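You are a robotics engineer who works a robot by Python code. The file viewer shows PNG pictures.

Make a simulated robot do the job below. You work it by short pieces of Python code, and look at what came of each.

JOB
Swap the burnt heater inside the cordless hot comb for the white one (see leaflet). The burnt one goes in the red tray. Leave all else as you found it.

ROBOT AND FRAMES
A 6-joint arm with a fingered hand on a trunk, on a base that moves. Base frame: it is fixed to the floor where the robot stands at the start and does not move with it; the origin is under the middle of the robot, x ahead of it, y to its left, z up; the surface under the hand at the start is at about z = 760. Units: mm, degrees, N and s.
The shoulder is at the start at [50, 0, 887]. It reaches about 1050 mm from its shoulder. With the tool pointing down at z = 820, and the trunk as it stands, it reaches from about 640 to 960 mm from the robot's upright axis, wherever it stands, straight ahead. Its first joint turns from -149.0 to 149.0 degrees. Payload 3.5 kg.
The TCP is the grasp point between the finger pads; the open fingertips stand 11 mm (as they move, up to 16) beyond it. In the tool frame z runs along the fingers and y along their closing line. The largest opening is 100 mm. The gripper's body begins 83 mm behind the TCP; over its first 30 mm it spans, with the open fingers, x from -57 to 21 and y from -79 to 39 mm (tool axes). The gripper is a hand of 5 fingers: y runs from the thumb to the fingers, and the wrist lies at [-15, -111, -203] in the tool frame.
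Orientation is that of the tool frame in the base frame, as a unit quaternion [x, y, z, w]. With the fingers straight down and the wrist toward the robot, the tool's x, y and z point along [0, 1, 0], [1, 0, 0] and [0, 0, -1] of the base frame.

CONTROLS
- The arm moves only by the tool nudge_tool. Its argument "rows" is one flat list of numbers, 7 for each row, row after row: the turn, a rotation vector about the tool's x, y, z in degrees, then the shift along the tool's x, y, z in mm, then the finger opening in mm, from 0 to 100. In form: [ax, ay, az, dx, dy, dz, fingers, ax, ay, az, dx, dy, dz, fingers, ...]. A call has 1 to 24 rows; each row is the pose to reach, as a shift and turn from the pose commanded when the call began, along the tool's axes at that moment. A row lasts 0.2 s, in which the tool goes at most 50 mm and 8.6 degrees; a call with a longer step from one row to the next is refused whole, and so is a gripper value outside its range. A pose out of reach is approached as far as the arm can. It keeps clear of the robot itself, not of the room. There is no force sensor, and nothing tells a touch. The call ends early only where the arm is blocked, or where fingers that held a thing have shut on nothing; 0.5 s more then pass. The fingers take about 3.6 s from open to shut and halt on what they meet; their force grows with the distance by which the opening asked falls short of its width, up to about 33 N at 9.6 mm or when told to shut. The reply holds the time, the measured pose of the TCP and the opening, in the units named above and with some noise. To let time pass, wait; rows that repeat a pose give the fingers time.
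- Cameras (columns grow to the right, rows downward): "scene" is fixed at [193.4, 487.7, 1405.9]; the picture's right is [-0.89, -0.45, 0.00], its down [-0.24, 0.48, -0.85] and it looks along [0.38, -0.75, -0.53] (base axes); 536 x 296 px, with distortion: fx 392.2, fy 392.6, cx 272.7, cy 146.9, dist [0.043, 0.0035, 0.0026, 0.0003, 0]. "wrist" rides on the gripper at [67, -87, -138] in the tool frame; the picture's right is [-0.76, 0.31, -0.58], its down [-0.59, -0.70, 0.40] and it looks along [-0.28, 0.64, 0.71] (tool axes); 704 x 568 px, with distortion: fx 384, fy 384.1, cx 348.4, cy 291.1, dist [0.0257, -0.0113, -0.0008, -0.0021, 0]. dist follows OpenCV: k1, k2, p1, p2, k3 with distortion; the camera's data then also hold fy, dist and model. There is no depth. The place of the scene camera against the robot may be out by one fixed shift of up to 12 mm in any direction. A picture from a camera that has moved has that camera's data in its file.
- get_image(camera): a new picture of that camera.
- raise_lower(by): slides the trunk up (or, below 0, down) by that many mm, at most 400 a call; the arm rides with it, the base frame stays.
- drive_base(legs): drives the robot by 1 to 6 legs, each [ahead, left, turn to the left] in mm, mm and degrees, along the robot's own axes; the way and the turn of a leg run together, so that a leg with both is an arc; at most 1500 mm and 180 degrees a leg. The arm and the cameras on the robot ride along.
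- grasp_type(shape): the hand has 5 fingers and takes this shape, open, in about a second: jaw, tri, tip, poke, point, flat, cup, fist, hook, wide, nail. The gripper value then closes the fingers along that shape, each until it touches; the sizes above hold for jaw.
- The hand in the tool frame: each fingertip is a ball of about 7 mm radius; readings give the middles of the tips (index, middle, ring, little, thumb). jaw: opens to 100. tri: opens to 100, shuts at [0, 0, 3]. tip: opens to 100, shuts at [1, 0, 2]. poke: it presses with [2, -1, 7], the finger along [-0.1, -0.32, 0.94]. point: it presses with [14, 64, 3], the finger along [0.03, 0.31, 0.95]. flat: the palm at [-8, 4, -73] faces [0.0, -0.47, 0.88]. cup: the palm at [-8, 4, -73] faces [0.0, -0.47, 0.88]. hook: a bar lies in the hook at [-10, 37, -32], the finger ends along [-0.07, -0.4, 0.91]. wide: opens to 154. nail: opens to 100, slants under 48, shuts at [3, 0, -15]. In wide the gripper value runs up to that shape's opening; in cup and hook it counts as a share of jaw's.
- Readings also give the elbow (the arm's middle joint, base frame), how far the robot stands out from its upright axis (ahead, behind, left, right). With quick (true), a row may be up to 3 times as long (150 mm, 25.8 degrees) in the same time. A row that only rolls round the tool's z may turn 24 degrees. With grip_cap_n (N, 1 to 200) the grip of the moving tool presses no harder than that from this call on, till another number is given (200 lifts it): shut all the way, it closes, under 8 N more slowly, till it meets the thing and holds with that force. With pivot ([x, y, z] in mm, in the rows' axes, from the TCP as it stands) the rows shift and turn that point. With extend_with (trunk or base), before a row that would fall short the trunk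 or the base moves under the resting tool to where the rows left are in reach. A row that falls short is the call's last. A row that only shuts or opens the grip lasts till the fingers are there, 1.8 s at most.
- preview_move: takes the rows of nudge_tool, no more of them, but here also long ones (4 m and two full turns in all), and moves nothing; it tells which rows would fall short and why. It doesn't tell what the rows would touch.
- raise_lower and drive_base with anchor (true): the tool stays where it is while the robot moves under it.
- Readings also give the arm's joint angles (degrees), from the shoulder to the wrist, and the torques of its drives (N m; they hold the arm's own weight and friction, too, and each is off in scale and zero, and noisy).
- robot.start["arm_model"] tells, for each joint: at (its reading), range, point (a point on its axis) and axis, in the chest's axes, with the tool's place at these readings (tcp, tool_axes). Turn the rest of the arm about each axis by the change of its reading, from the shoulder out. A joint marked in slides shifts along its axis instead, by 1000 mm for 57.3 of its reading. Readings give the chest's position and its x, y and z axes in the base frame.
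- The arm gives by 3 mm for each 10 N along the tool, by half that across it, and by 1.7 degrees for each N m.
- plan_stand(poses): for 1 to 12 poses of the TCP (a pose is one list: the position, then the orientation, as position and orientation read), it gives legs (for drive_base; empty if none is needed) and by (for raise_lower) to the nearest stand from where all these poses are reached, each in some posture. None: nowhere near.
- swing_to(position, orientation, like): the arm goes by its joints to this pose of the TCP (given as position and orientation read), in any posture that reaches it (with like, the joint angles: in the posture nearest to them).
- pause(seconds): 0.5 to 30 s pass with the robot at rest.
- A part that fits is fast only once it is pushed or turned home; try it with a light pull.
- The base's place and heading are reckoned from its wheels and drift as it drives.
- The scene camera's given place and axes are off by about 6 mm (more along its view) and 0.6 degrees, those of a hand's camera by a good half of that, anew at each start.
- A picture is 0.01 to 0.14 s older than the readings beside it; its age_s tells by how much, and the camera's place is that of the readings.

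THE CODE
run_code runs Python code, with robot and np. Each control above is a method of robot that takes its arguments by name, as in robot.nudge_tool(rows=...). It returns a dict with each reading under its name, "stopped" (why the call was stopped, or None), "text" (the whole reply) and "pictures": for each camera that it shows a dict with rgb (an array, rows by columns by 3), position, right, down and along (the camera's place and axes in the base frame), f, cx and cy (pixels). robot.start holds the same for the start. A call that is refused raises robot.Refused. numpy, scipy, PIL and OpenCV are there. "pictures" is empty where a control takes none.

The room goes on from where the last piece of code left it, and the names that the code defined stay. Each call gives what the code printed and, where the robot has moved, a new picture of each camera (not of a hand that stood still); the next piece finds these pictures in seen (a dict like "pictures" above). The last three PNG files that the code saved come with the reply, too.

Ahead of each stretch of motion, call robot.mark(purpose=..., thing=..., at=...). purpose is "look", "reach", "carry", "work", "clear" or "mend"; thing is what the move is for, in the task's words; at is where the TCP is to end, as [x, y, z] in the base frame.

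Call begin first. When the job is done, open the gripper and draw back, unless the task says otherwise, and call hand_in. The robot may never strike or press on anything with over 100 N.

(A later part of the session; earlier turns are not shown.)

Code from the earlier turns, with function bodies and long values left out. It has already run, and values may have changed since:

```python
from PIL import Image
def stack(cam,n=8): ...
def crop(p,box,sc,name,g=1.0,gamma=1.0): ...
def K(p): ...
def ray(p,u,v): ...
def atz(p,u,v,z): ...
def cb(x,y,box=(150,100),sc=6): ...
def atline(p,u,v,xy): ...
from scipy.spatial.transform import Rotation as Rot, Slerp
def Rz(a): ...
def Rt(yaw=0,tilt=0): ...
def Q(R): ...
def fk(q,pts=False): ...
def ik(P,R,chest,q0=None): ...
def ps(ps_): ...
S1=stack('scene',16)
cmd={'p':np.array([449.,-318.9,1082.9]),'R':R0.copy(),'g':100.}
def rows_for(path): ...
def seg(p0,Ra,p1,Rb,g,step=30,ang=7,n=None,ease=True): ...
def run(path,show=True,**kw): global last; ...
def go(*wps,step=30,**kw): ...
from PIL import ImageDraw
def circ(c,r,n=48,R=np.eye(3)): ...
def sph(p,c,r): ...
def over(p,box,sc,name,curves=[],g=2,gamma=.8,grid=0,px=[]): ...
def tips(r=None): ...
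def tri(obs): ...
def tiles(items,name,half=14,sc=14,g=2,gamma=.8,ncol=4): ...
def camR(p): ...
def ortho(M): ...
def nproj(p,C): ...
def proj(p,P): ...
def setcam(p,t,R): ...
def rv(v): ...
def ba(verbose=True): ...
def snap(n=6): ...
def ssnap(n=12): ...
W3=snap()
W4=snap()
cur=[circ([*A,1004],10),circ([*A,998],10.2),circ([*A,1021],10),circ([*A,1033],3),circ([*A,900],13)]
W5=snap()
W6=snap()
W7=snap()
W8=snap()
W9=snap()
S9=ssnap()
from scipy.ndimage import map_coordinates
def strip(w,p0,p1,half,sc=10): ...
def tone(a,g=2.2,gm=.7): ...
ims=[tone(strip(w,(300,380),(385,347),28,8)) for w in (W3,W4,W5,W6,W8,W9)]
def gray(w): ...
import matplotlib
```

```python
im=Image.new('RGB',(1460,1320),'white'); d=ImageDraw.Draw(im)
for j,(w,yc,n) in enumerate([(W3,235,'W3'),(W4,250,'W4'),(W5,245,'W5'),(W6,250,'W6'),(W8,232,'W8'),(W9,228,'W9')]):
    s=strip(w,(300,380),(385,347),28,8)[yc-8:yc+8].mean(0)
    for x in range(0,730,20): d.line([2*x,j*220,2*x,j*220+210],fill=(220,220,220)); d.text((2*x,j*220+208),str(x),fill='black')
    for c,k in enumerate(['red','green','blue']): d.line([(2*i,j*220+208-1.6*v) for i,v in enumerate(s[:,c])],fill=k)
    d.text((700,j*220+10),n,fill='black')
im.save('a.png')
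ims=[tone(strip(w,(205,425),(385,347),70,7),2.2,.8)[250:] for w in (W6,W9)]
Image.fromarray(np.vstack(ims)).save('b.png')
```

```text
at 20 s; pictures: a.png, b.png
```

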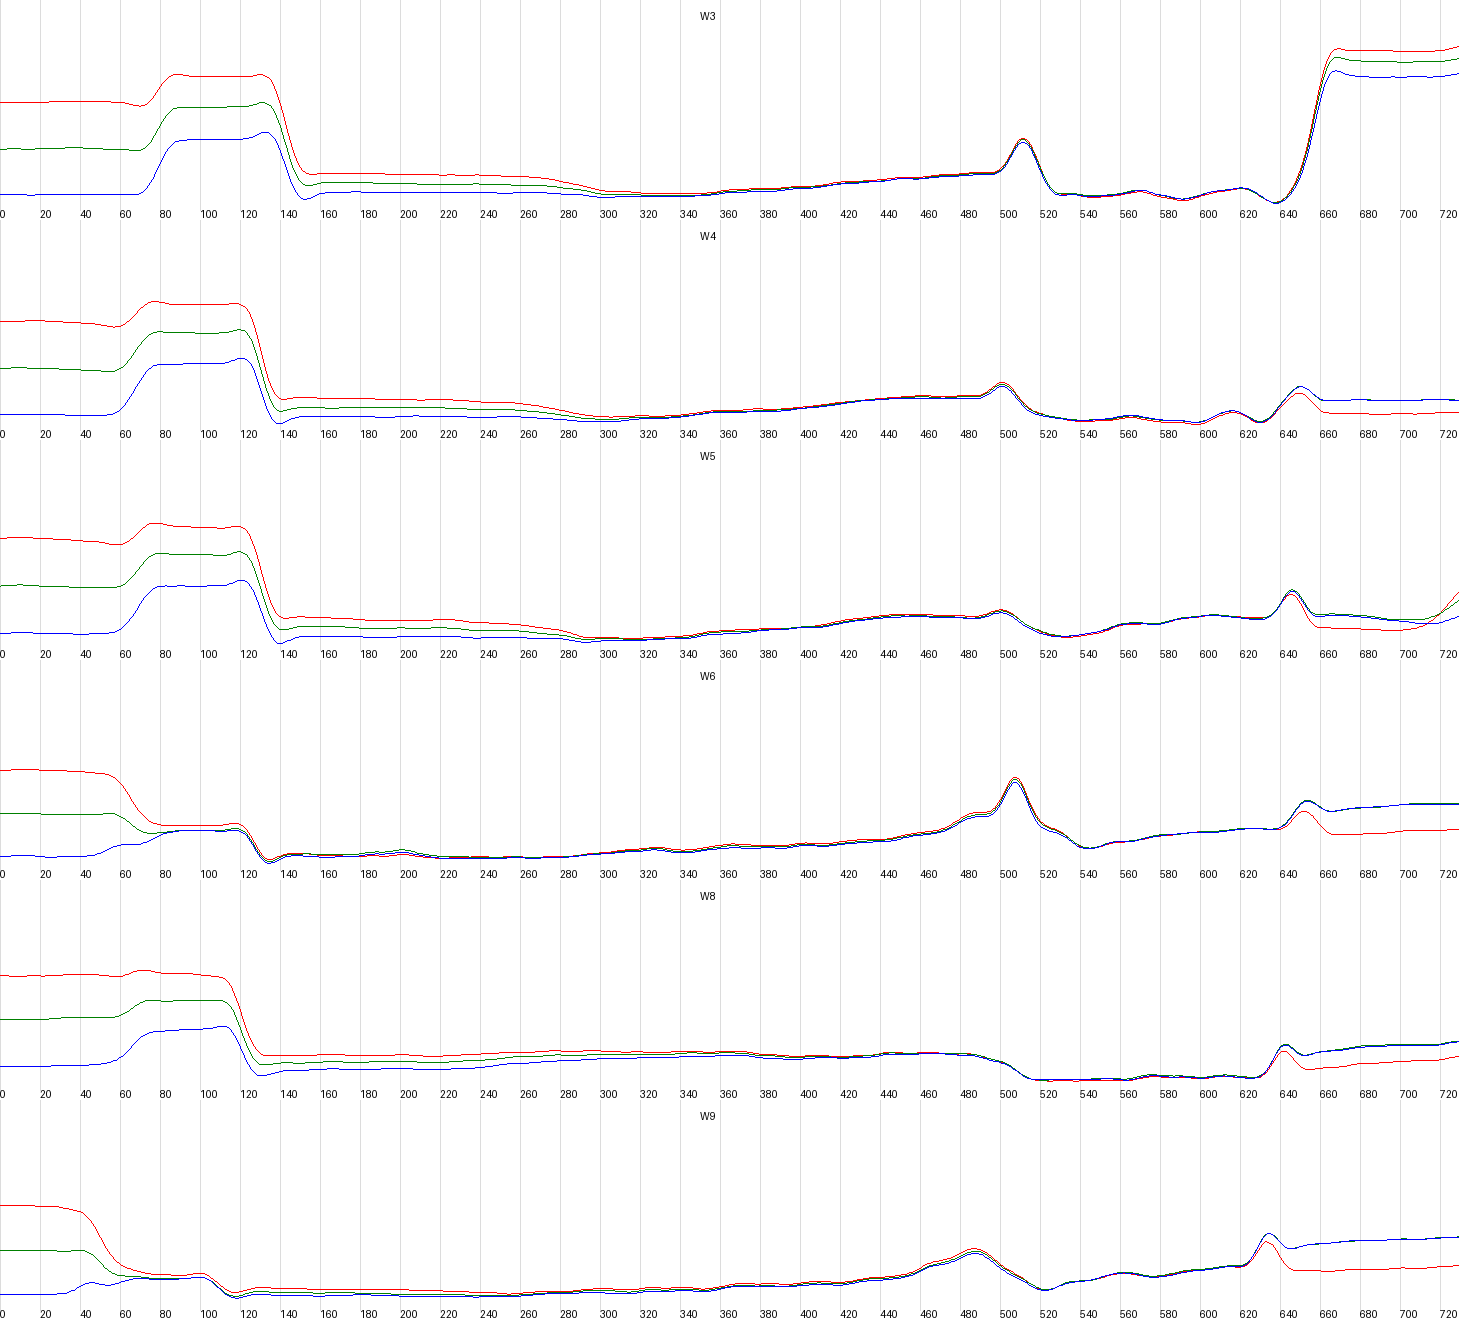

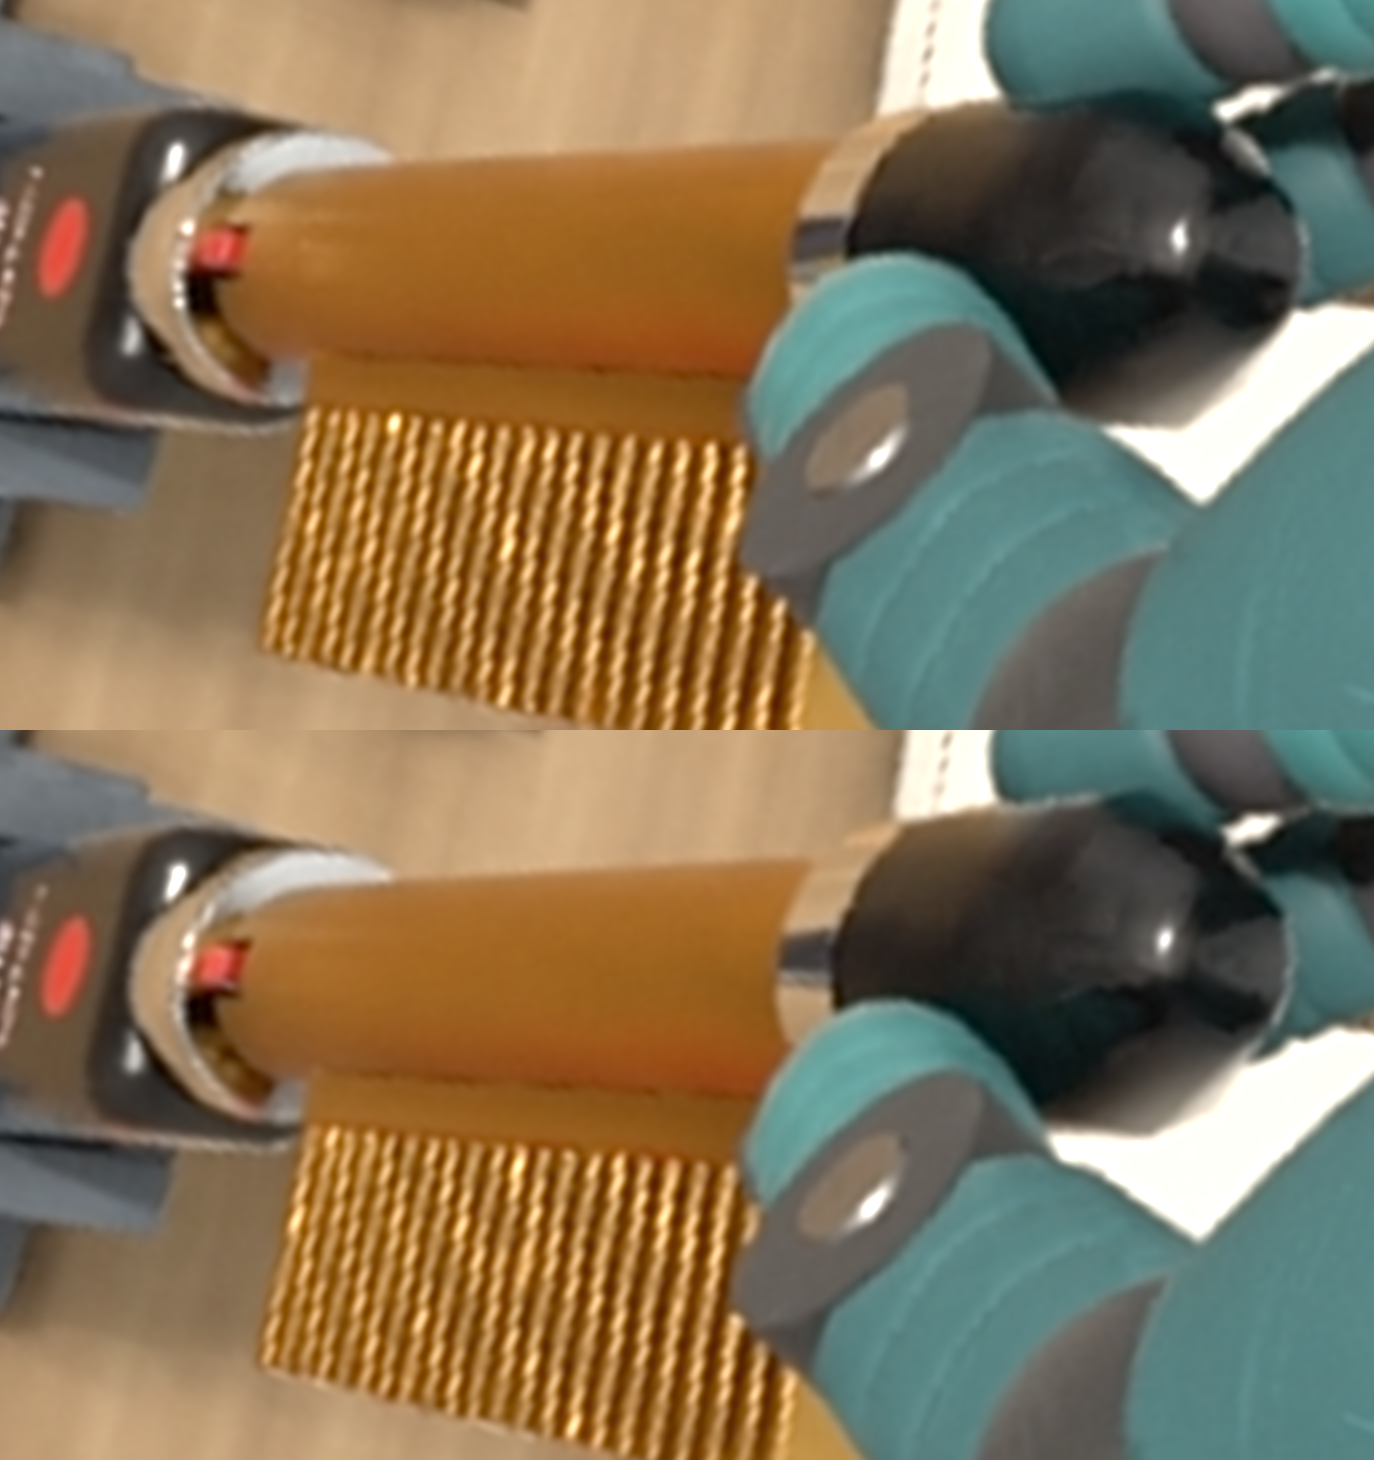

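```python
go(dict(p=[507.3,-79.2,1018],n=1),dict(g=32),dict(R=Rt(-88),n=9,ease=False))
W10=snap(); S10=ssnap()
ims=[tone(strip(w,(205,425),(385,347),45,7),2.2,.8) for w in (W7,W10)]
Image.fromarray(np.vstack(ims)).save('b.png')
def profs(items,name):
    im=Image.new('RGB',(1460,220*len(items)),'white'); d=ImageDraw.Draw(im)
    for j,(w,yc) in enumerate(items):
        s=strip(w,(300,380),(385,347),28,8)[yc-8:yc+8].mean(0)
        for x in range(0,730,20): d.line([2*x,j*220,2*x,j*220+210],fill=(220,220,220)); d.text((2*x,j*220+208),str(x),fill='black')
        for c,k in enumerate(['red','green','blue']): d.line([(2*i,j*220+208-1.6*v) for i,v in enumerate(s[:,c])],fill=k)
    im.save(name)
profs([(W7,235),(W10,235)],'a.png')
```

```text
t 24.5 cmd [ 507.3  -79.2 1018. ] meas [506.6, -81.3, 1017.1] rot err [-0.23 -0.    0.18] w 32.8
 tips [[9.4, 22.7, 4.2], [-8.9, 23.3, 3.6], [-0.2, -24.1, 2.7]] tq [-0.15, 15.46, -1.03, 10.33, -0.43, 0.47, 0.4] q [-2.6, 116.9, 0.0, 14.9, -40.4, -111.3, 73.3] chest [-221.6, -0.1, 887.0]
at 25 s; pictures: scene, wrist, b.png, a.png
```

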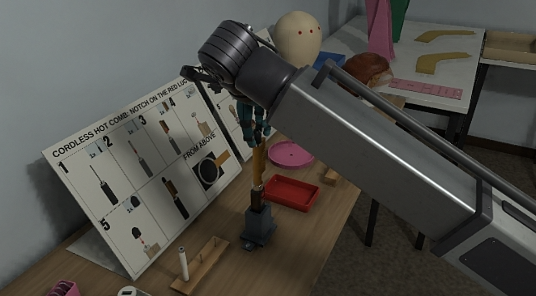

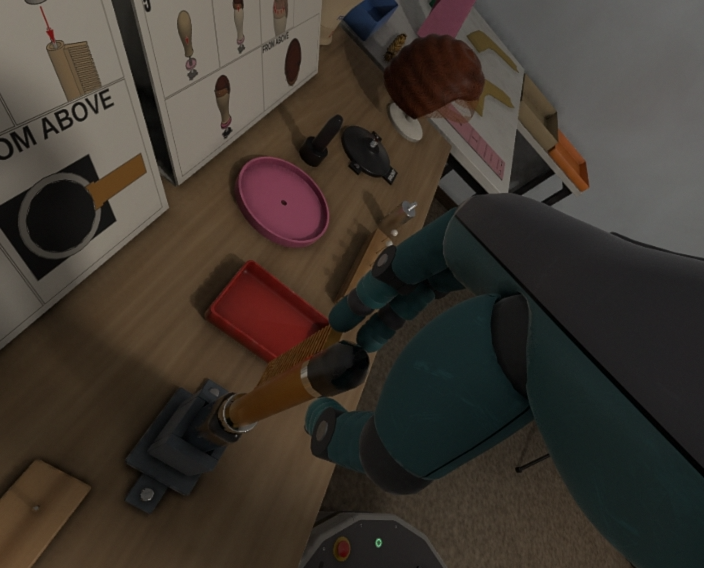

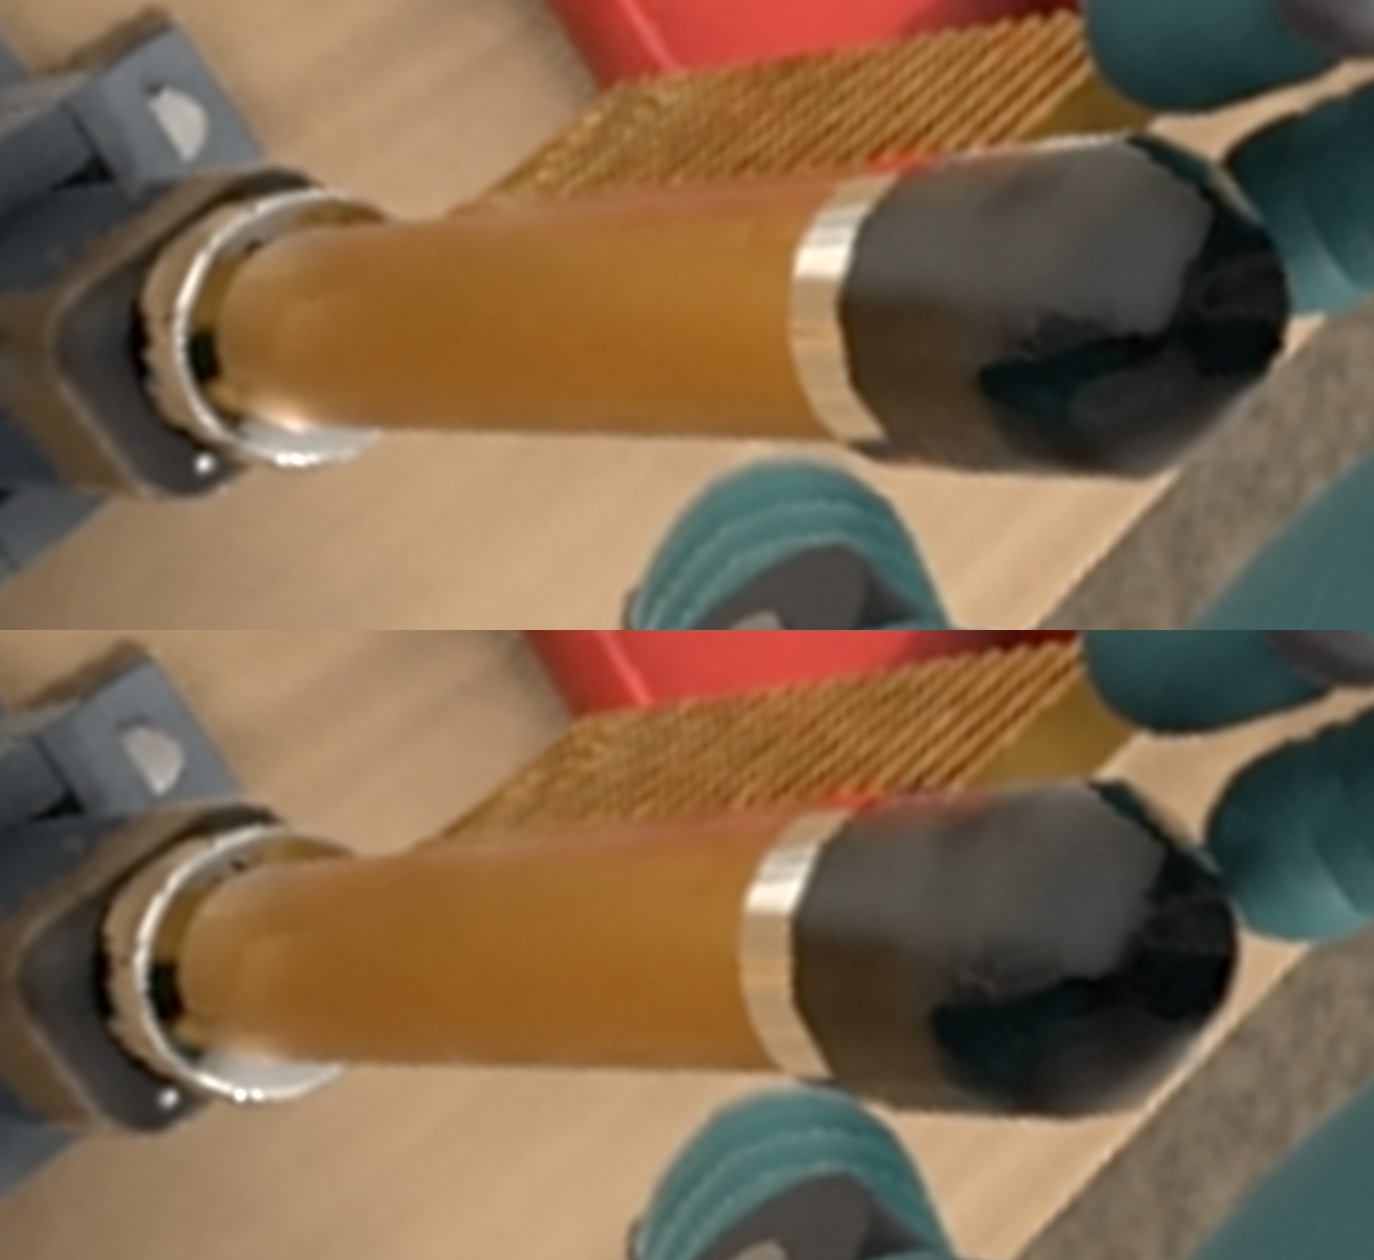

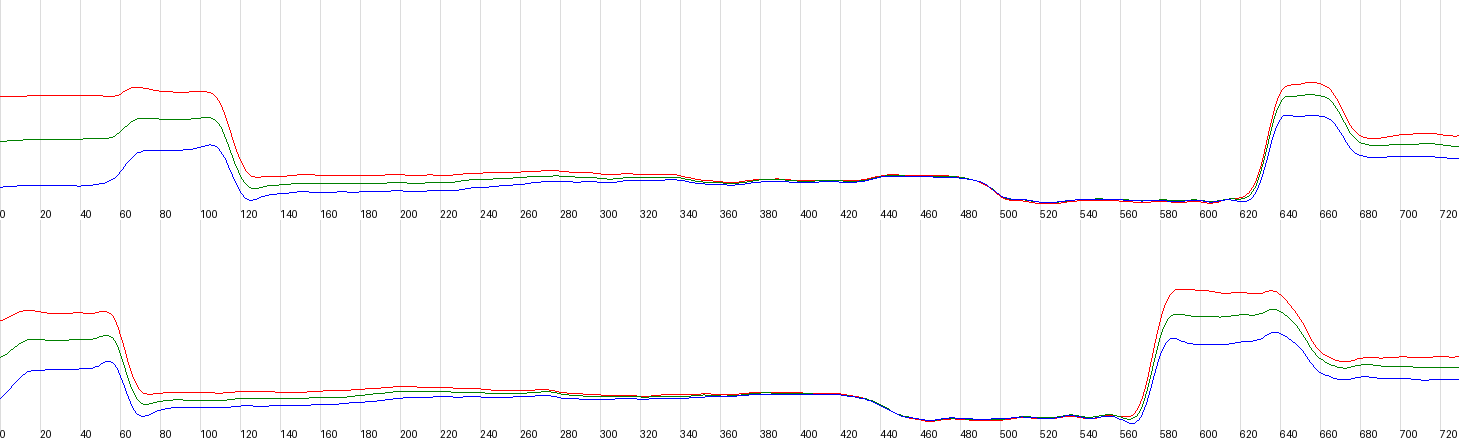

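```python
go(dict(p=[507.8,-77.9,1017],n=1,g=24),dict(g=0),grip_cap_n=15)
W11=snap()
go(dict(p=[507.6,-78.6,1021],R=Rt(50),n=12,ease=False))
W12=snap(); S12=ssnap()
ims=[tone(strip(w,(205,425),(385,347),45,7),2.2,.8) for w in (W9,W12)]
Image.fromarray(np.vstack(ims)).save('b.png')
over(S12,(225,100,295,250),8,'a.png',cur)
```

```text
t 26.4 cmd [ 507.8  -77.9 1017. ] meas [507.1, -78.7, 1016.8] rot err [-0.23 -0.    0.18] w 12.2
 tips [[7.7, 12.8, 2.5], [-8.8, 11.6, 2.6], [-0.1, -15.5, 2.6]] tq [-0.57, 16.26, -1.09, 10.55, -0.5, 0.42, 0.42] q [-2.7, 116.7, 0.0, 14.9, -40.4, -111.3, 73.5] chest [-221.6, -0.1, 887.0]
t 29.2 cmd [ 507.6  -78.6 1021. ] meas [508.5, -77.9, 1018.0] rot err [ 0.1  -0.4   0.12] w 11.2
 tips [[9.4, 11.6, 2.8], [-9.1, 12.0, 4.1], [-0.6, -14.3, 2.7]] tq [-0.43, 17.27, -1.09, 11.17, 0.94, 0.78, 0.46] q [15.9, 117.4, 0.0, 14.0, 34.0, -98.3, -55.2] chest [-221.4, -0.5, 887.0]
at 29 s; pictures: scene, wrist, b.png, a.png
```

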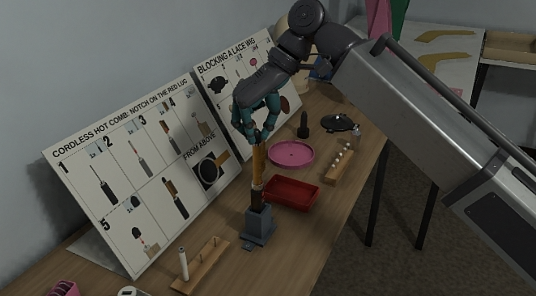

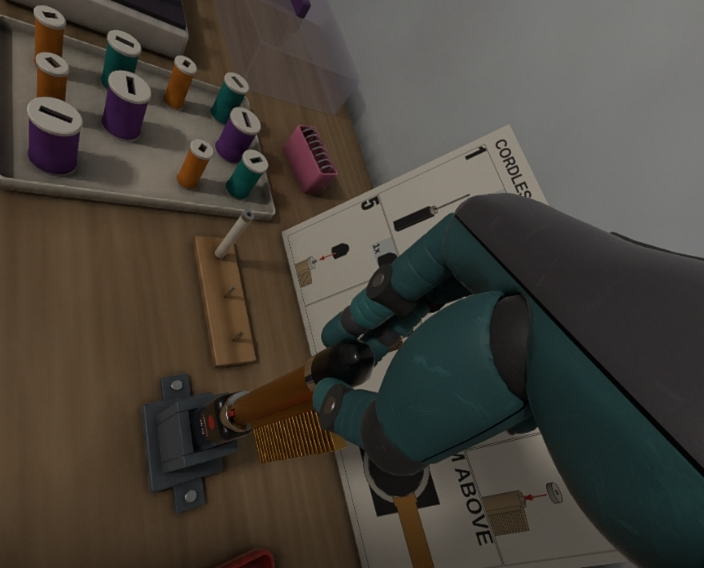

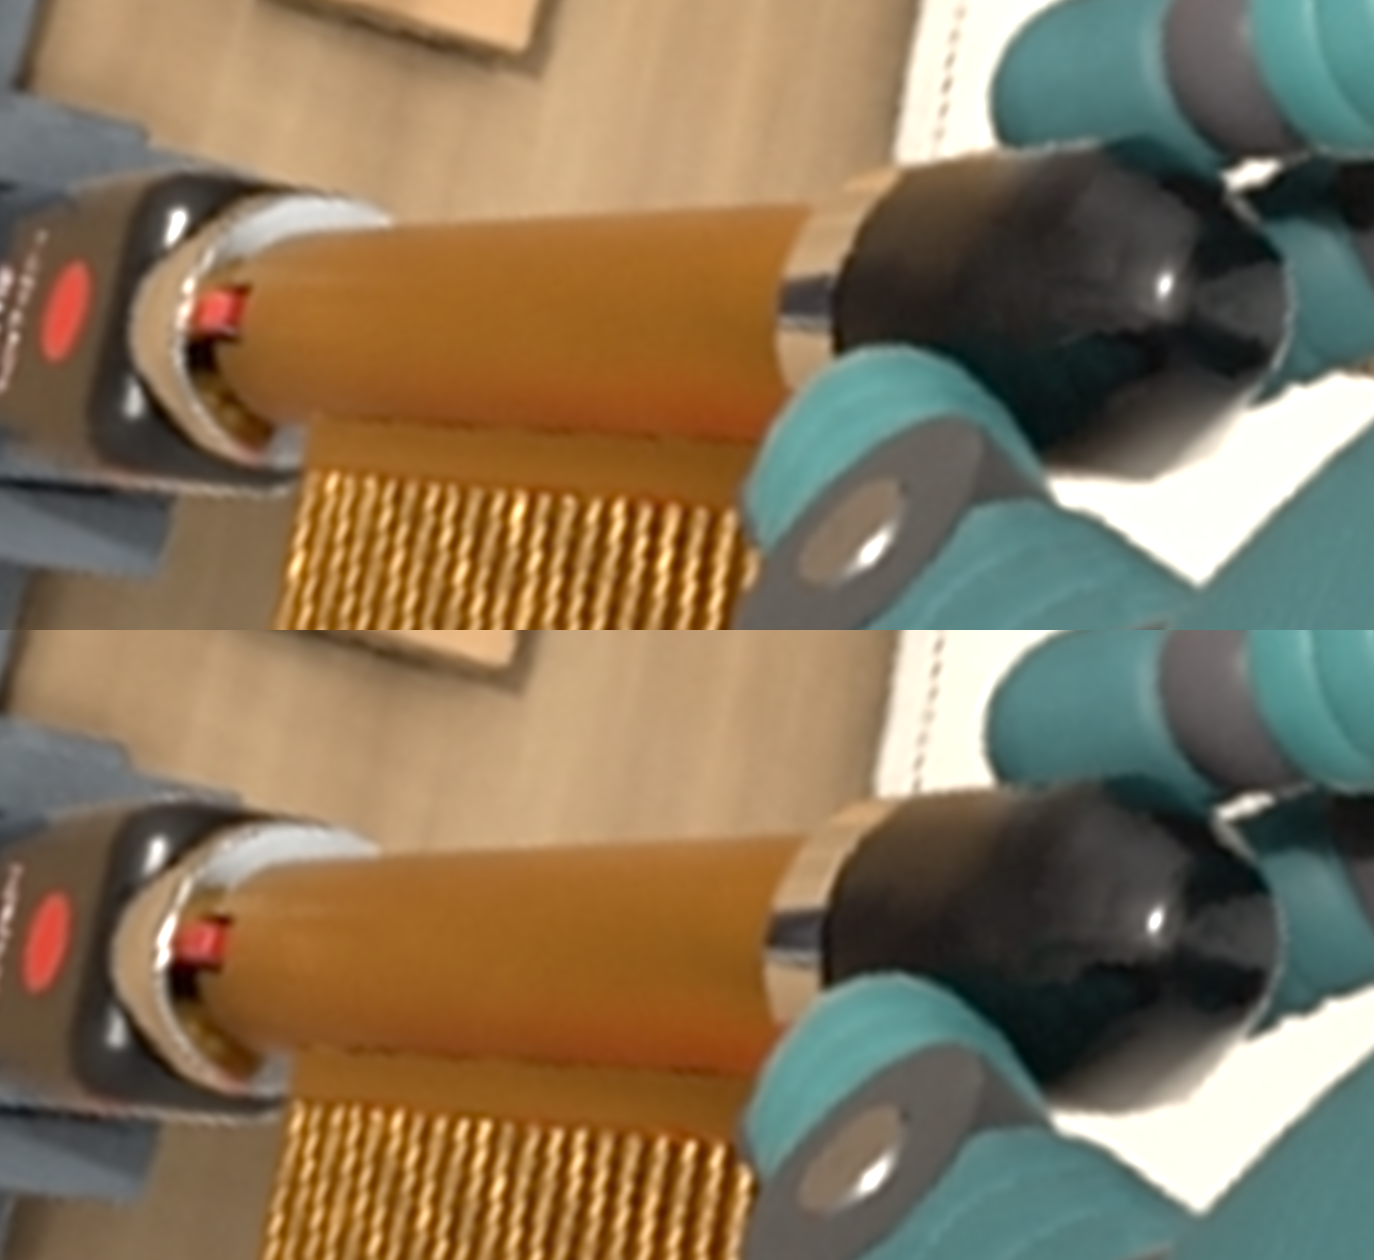

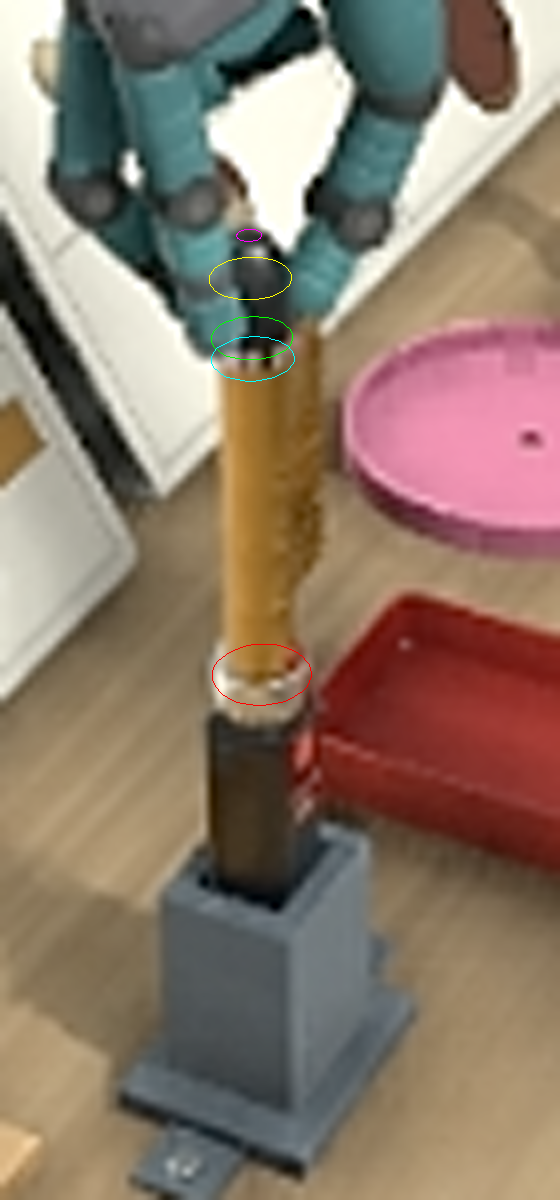

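```python
def sync(k=1.0,rot=True):
    cmd['p']=cmd['p']+k*(np.array(last['position'])-cmd['p'])
    if rot:
        e=Rot.from_matrix(Rot.from_quat(last['orientation']).as_matrix()@cmd['R'].T).as_rotvec()
        cmd['R']=Rot.from_rotvec(e*k*.7).as_matrix()@cmd['R']
AX=[507.6,-79.2]
def unscrew(z0,z1):
    sync(.8); go(dict(p=AX+[z0],R=Rt(50),g=32,n=1),dict(R=Rt(-88),n=9,ease=False),show=False)
    wa=snap(4)
    sync(.8); go(dict(p=AX+[z0],R=Rt(-88),g=0,n=1),dict(g=0),grip_cap_n=15)
    sync(.8); go(dict(p=AX+[z1],R=Rt(50),n=12,ease=False))
    return wa,snap(),ssnap()
# open first while still, so that the fingers do not drag the cap back
go(dict(g=32),dict(R=Rt(-88),n=9,ease=False))
W13=snap(4)
sync(.8); go(dict(p=AX+[1017],g=24,n=1),dict(g=0),grip_cap_n=15)
sync(.8,rot=False); go(dict(p=AX+[1020.5],R=Rz(138)@cmd['R'],n=12,ease=False))
W14=snap(); S14=ssnap()
ims=[tone(strip(w,(205,425),(385,347),45,7),2.2,.8) for w in (W13,W14)]
Image.fromarray(np.vstack(ims)).save('b.png')
over(S14,(225,100,295,250),8,'a.png',cur)
```

```text
t 32.7 cmd [ 507.6  -78.6 1021. ] meas [506.7, -79.8, 1021.0] rot err [ 0.   -0.11  0.06] w 31.1
 tips [[9.4, 23.4, 3.8], [-9.5, 22.5, 4.3], [-0.8, -23.9, 4.3]] tq [-0.5, 15.51, -1.1, 10.03, -0.49, 0.32, 0.39] q [-2.6, 117.0, 0.0, 15.0, -40.3, -111.6, 73.4] chest [-221.6, -0.1, 887.0]
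t 34.3 cmd [ 507.6  -79.2 1017. ] meas [506.8, -78.3, 1015.6] rot err [-0.11 -0.05  0.03] w 12.0
 tips [[8.2, 12.2, 2.9], [-9.9, 11.9, 2.9], [0.0, -14.6, 3.7]] tq [-0.47, 16.17, -1.1, 10.55, -0.42, 0.32, 0.42] q [-2.7, 116.6, 0.0, 14.9, -40.3, -111.3, 73.7] chest [-221.6, -0.1, 887.0]
t 37.2 cmd [ 507.6  -79.2 1020.5] meas [509.7, -78.9, 1019.6] rot err [-0.12 -0.26  0.09] w 12.7
 tips [[8.8, 13.2, 2.7], [-9.4, 12.1, 4.8], [1.8, -14.4, 2.2]] tq [-0.93, 17.73, -0.97, 12.06, 0.83, 0.91, 0.5] q [15.7, 117.5, 0.0, 14.1, 33.6, -98.5, -55.1] chest [-221.5, -0.4, 887.0]
at 37 s; pictures: scene, wrist, b.png, a.png
```

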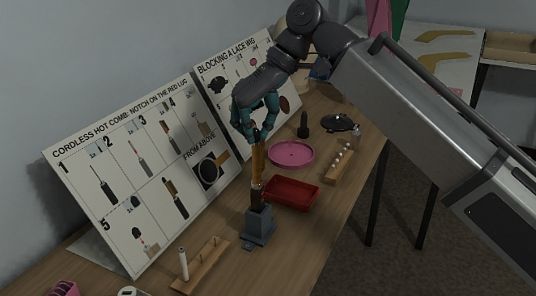

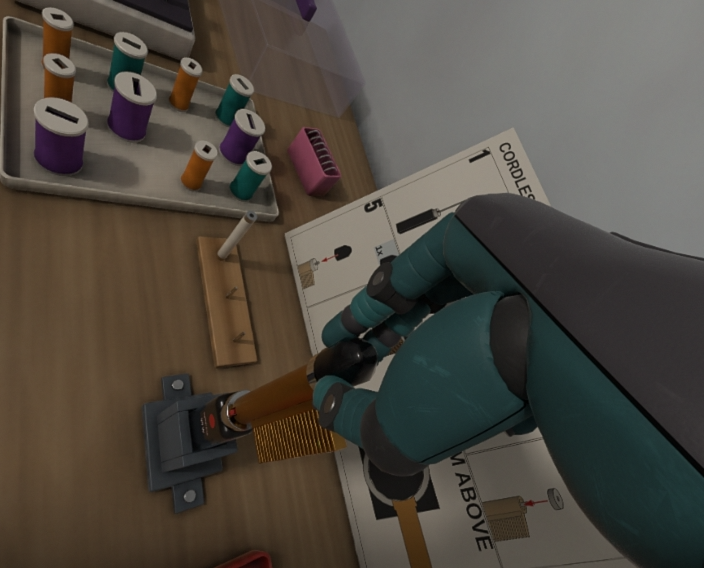

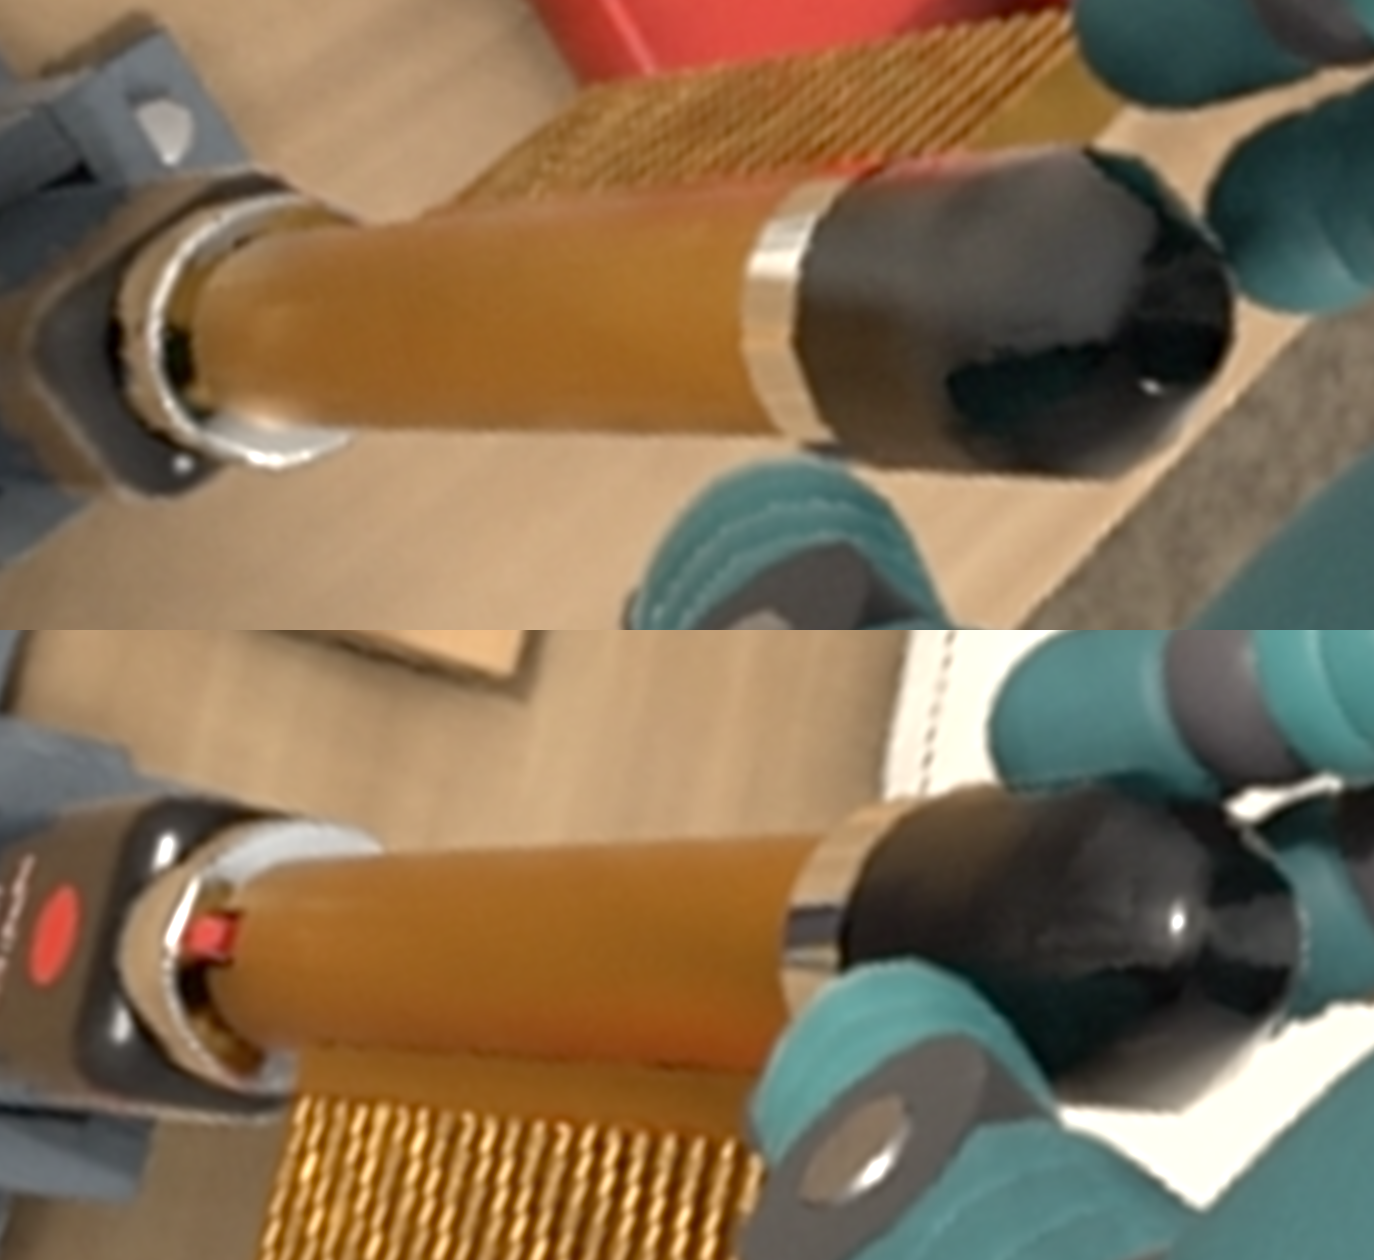

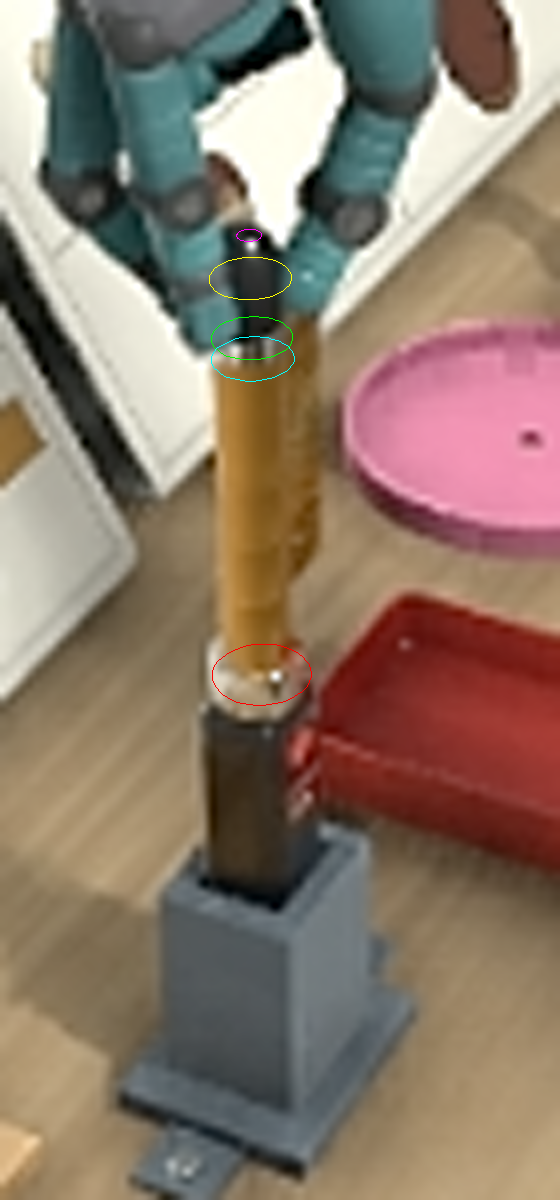

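```python
cmd['p']=cmd['p']+[1.36,.24,1.12]; cmd['R']=Rt(50)
AX=[507.8,-79.0]
def unscrew(z0,z1):
    go(dict(g=32),dict(p=AX+[z0],R=Rt(-88),n=9,ease=False))
    wa=snap(4)
    go(dict(g=0),grip_cap_n=15,show=False)
    go(dict(p=AX+[z1],R=Rt(50),n=12,ease=False))
    wb=snap(); sb=ssnap()
    ims=[tone(strip(w,(205,425),(390,345),45,7),2.2,.8) for w in (wa,wb)]
    Image.fromarray(np.vstack(ims)).save('b.png')
    over(sb,(225,100,295,250),8,'a.png',cur)
    return wa,wb,sb
W15,W16,S16=unscrew(1018.5,1022.5)
```

```text
t 40.8 cmd [ 507.8  -79.  1018.5] meas [507.6, -77.9, 1017.9] rot err [-0.23 -0.12  0.18] w 33.5
 tips [[8.6, 23.1, 4.0], [-8.8, 22.7, 3.6], [-0.3, -24.4, 2.6]] tq [-1.1, 15.24, -1.05, 9.43, -0.49, 0.31, 0.39] q [-2.6, 116.8, 0.0, 14.9, -40.4, -111.3, 73.4] chest [-221.7, -0.1, 887.0]
t 45.6 cmd [ 507.8  -79.  1022.5] meas [508.6, -79.7, 1019.3] rot err [-0.11  0.04  0.23] w 12.2
 tips [[8.2, 12.8, 3.2], [-10.0, 11.4, 3.1], [0.2, -14.5, 3.0]] tq [-0.05, 17.42, -1.01, 12.28, 0.94, 0.76, 0.48] q [15.8, 117.6, 0.0, 14.1, 33.7, -98.8, -55.0] chest [-221.4, -0.4, 886.9]
at 46 s; pictures: scene, wrist, b.png, a.png
```

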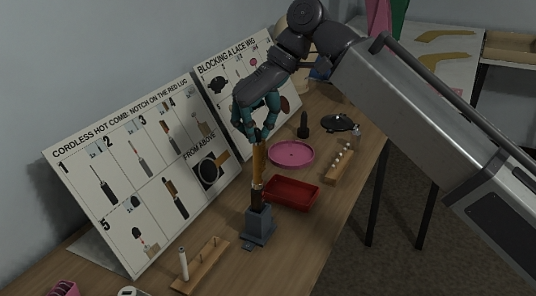

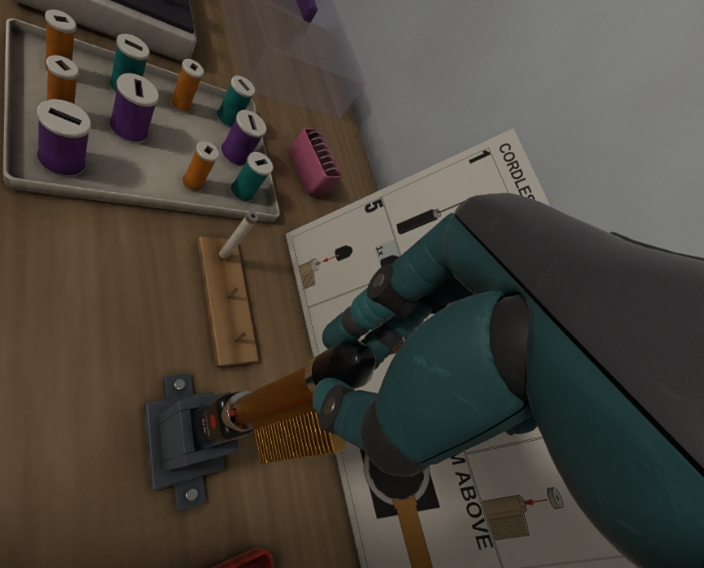

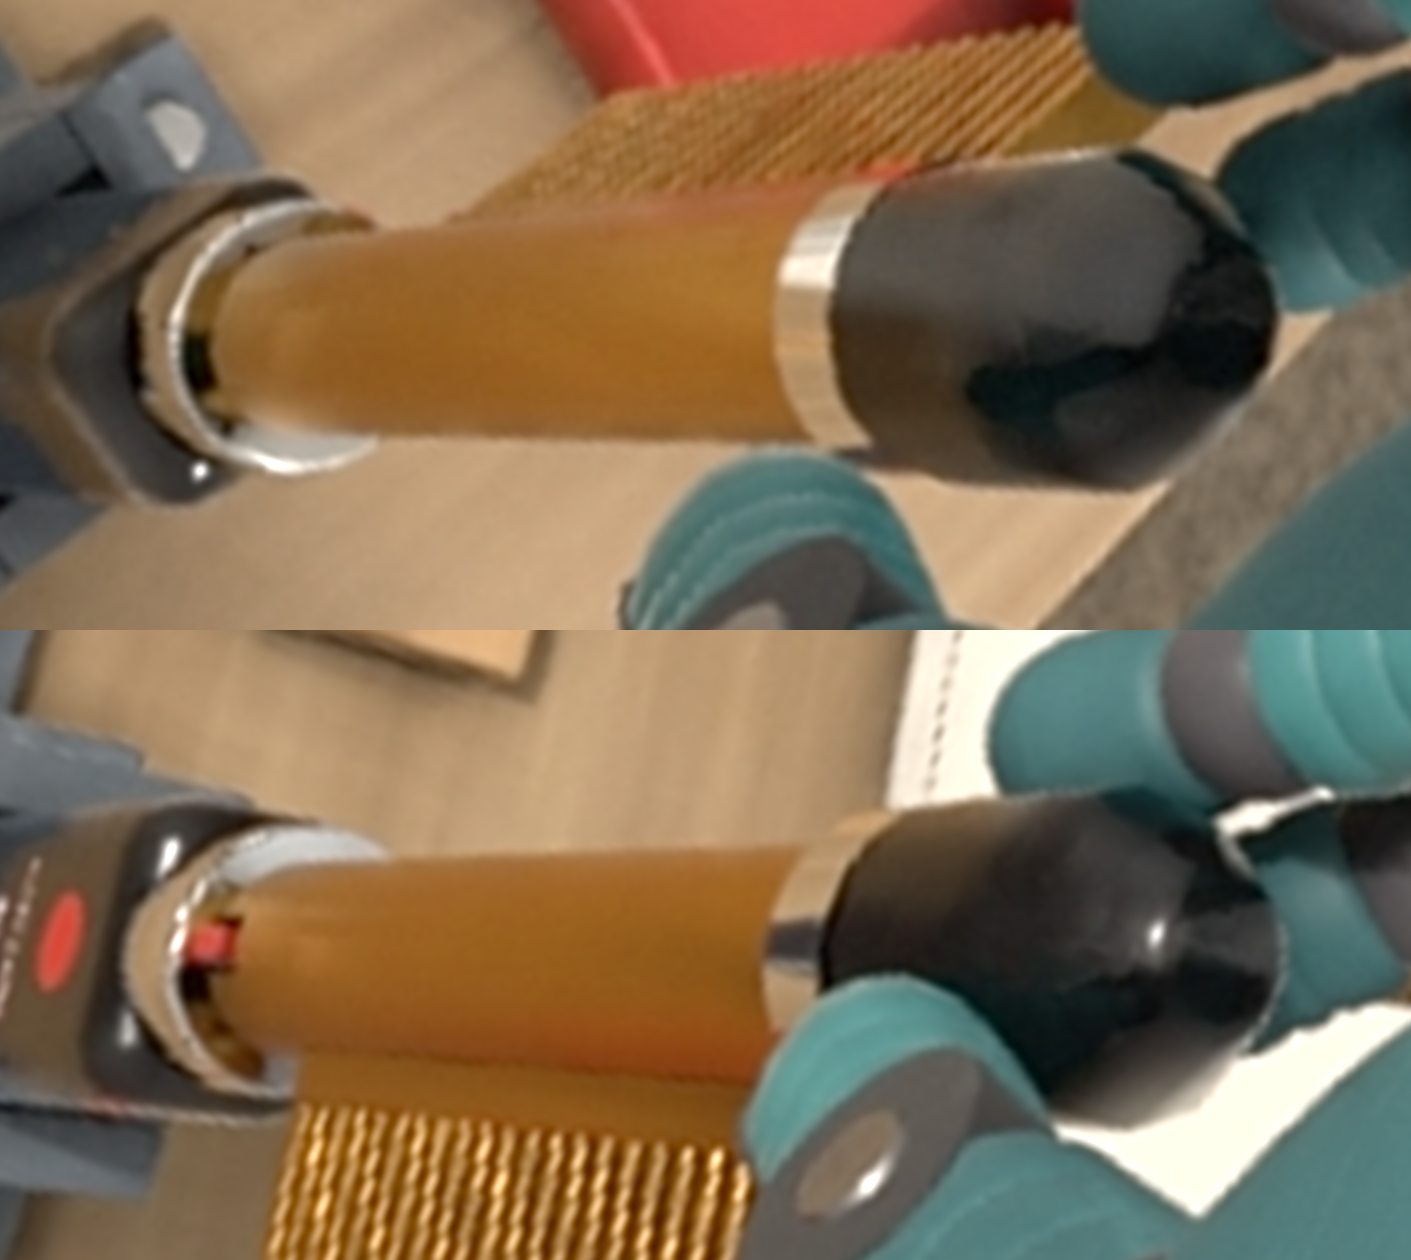

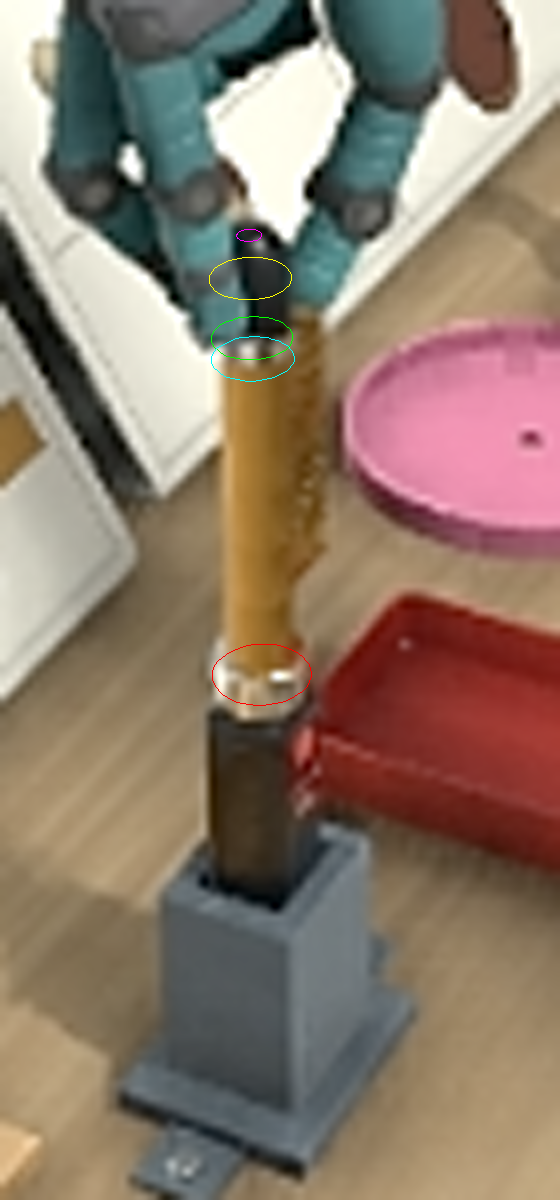

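```python
def gapview(ws,name):
    ims=[tone(strip(w,(300,380),(327,369.5),24,10),3.5,.7) for w in ws]
    Image.fromarray(np.hstack(ims)).save(name)
gapview([W6,W9,W12,W14,W16],'a.png'); gapview([W7,W10,W13,W15],'b.png')
```

```text
at 46 s; pictures: a.png, b.png
```

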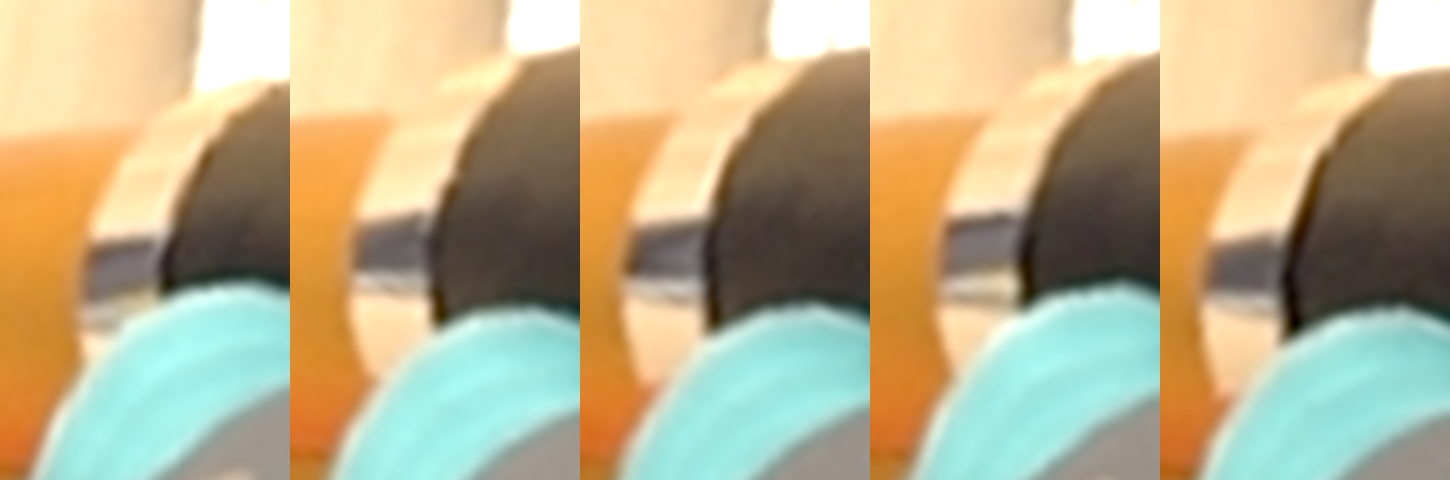

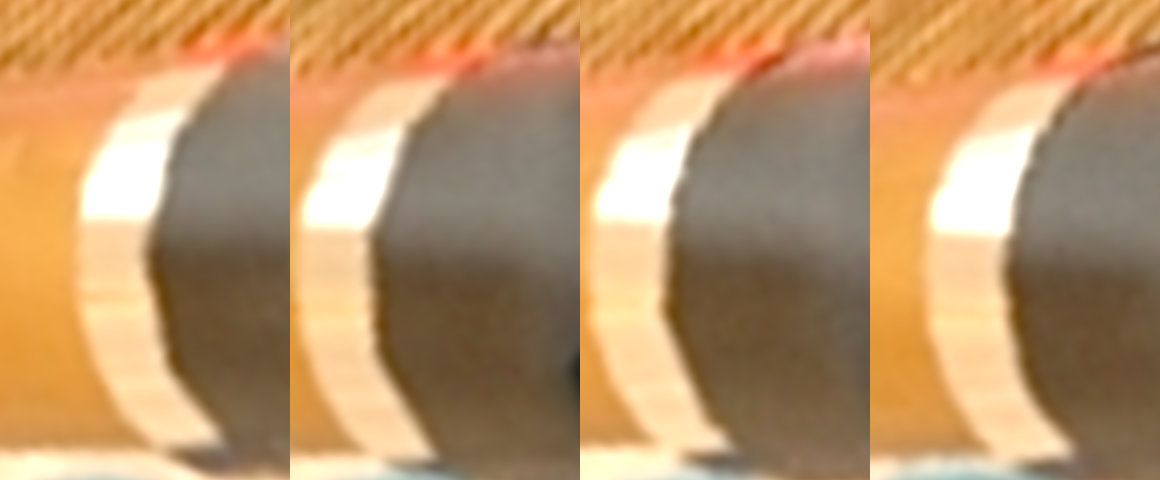

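```python
W17,W18,S18=unscrew(1019,1023)
gapview([W7,W15,W17,W16,W18],'c.png')
```

```text
t 49.1 cmd [ 507.8  -79.  1019. ] meas [506.9, -79.0, 1016.8] rot err [-0.11 -0.12 -0.17] w 33.8
 tips [[7.6, 23.0, 4.0], [-10.1, 23.1, 3.0], [0.3, -23.8, 2.2]] tq [-0.9, 15.07, -1.03, 10.35, -0.5, 0.35, 0.42] q [-2.6, 116.8, 0.0, 14.9, -40.3, -111.5, 73.6] chest [-221.6, -0.1, 887.0]
t 54.1 cmd [ 507.8  -79.  1023. ] meas [507.9, -80.0, 1021.3] rot err [0.04 0.11 0.01] w 13.1
 tips [[8.0, 13.5, 3.2], [-9.2, 10.9, 2.2], [-0.5, -13.8, 2.4]] tq [-0.81, 17.99, -0.9, 11.07, 0.8, 0.65, 0.47] q [15.8, 117.6, 0.0, 14.2, 33.7, -98.8, -54.8] chest [-221.5, -0.4, 887.0]
at 54 s; pictures: scene, wrist, b.png, a.png, c.png
```

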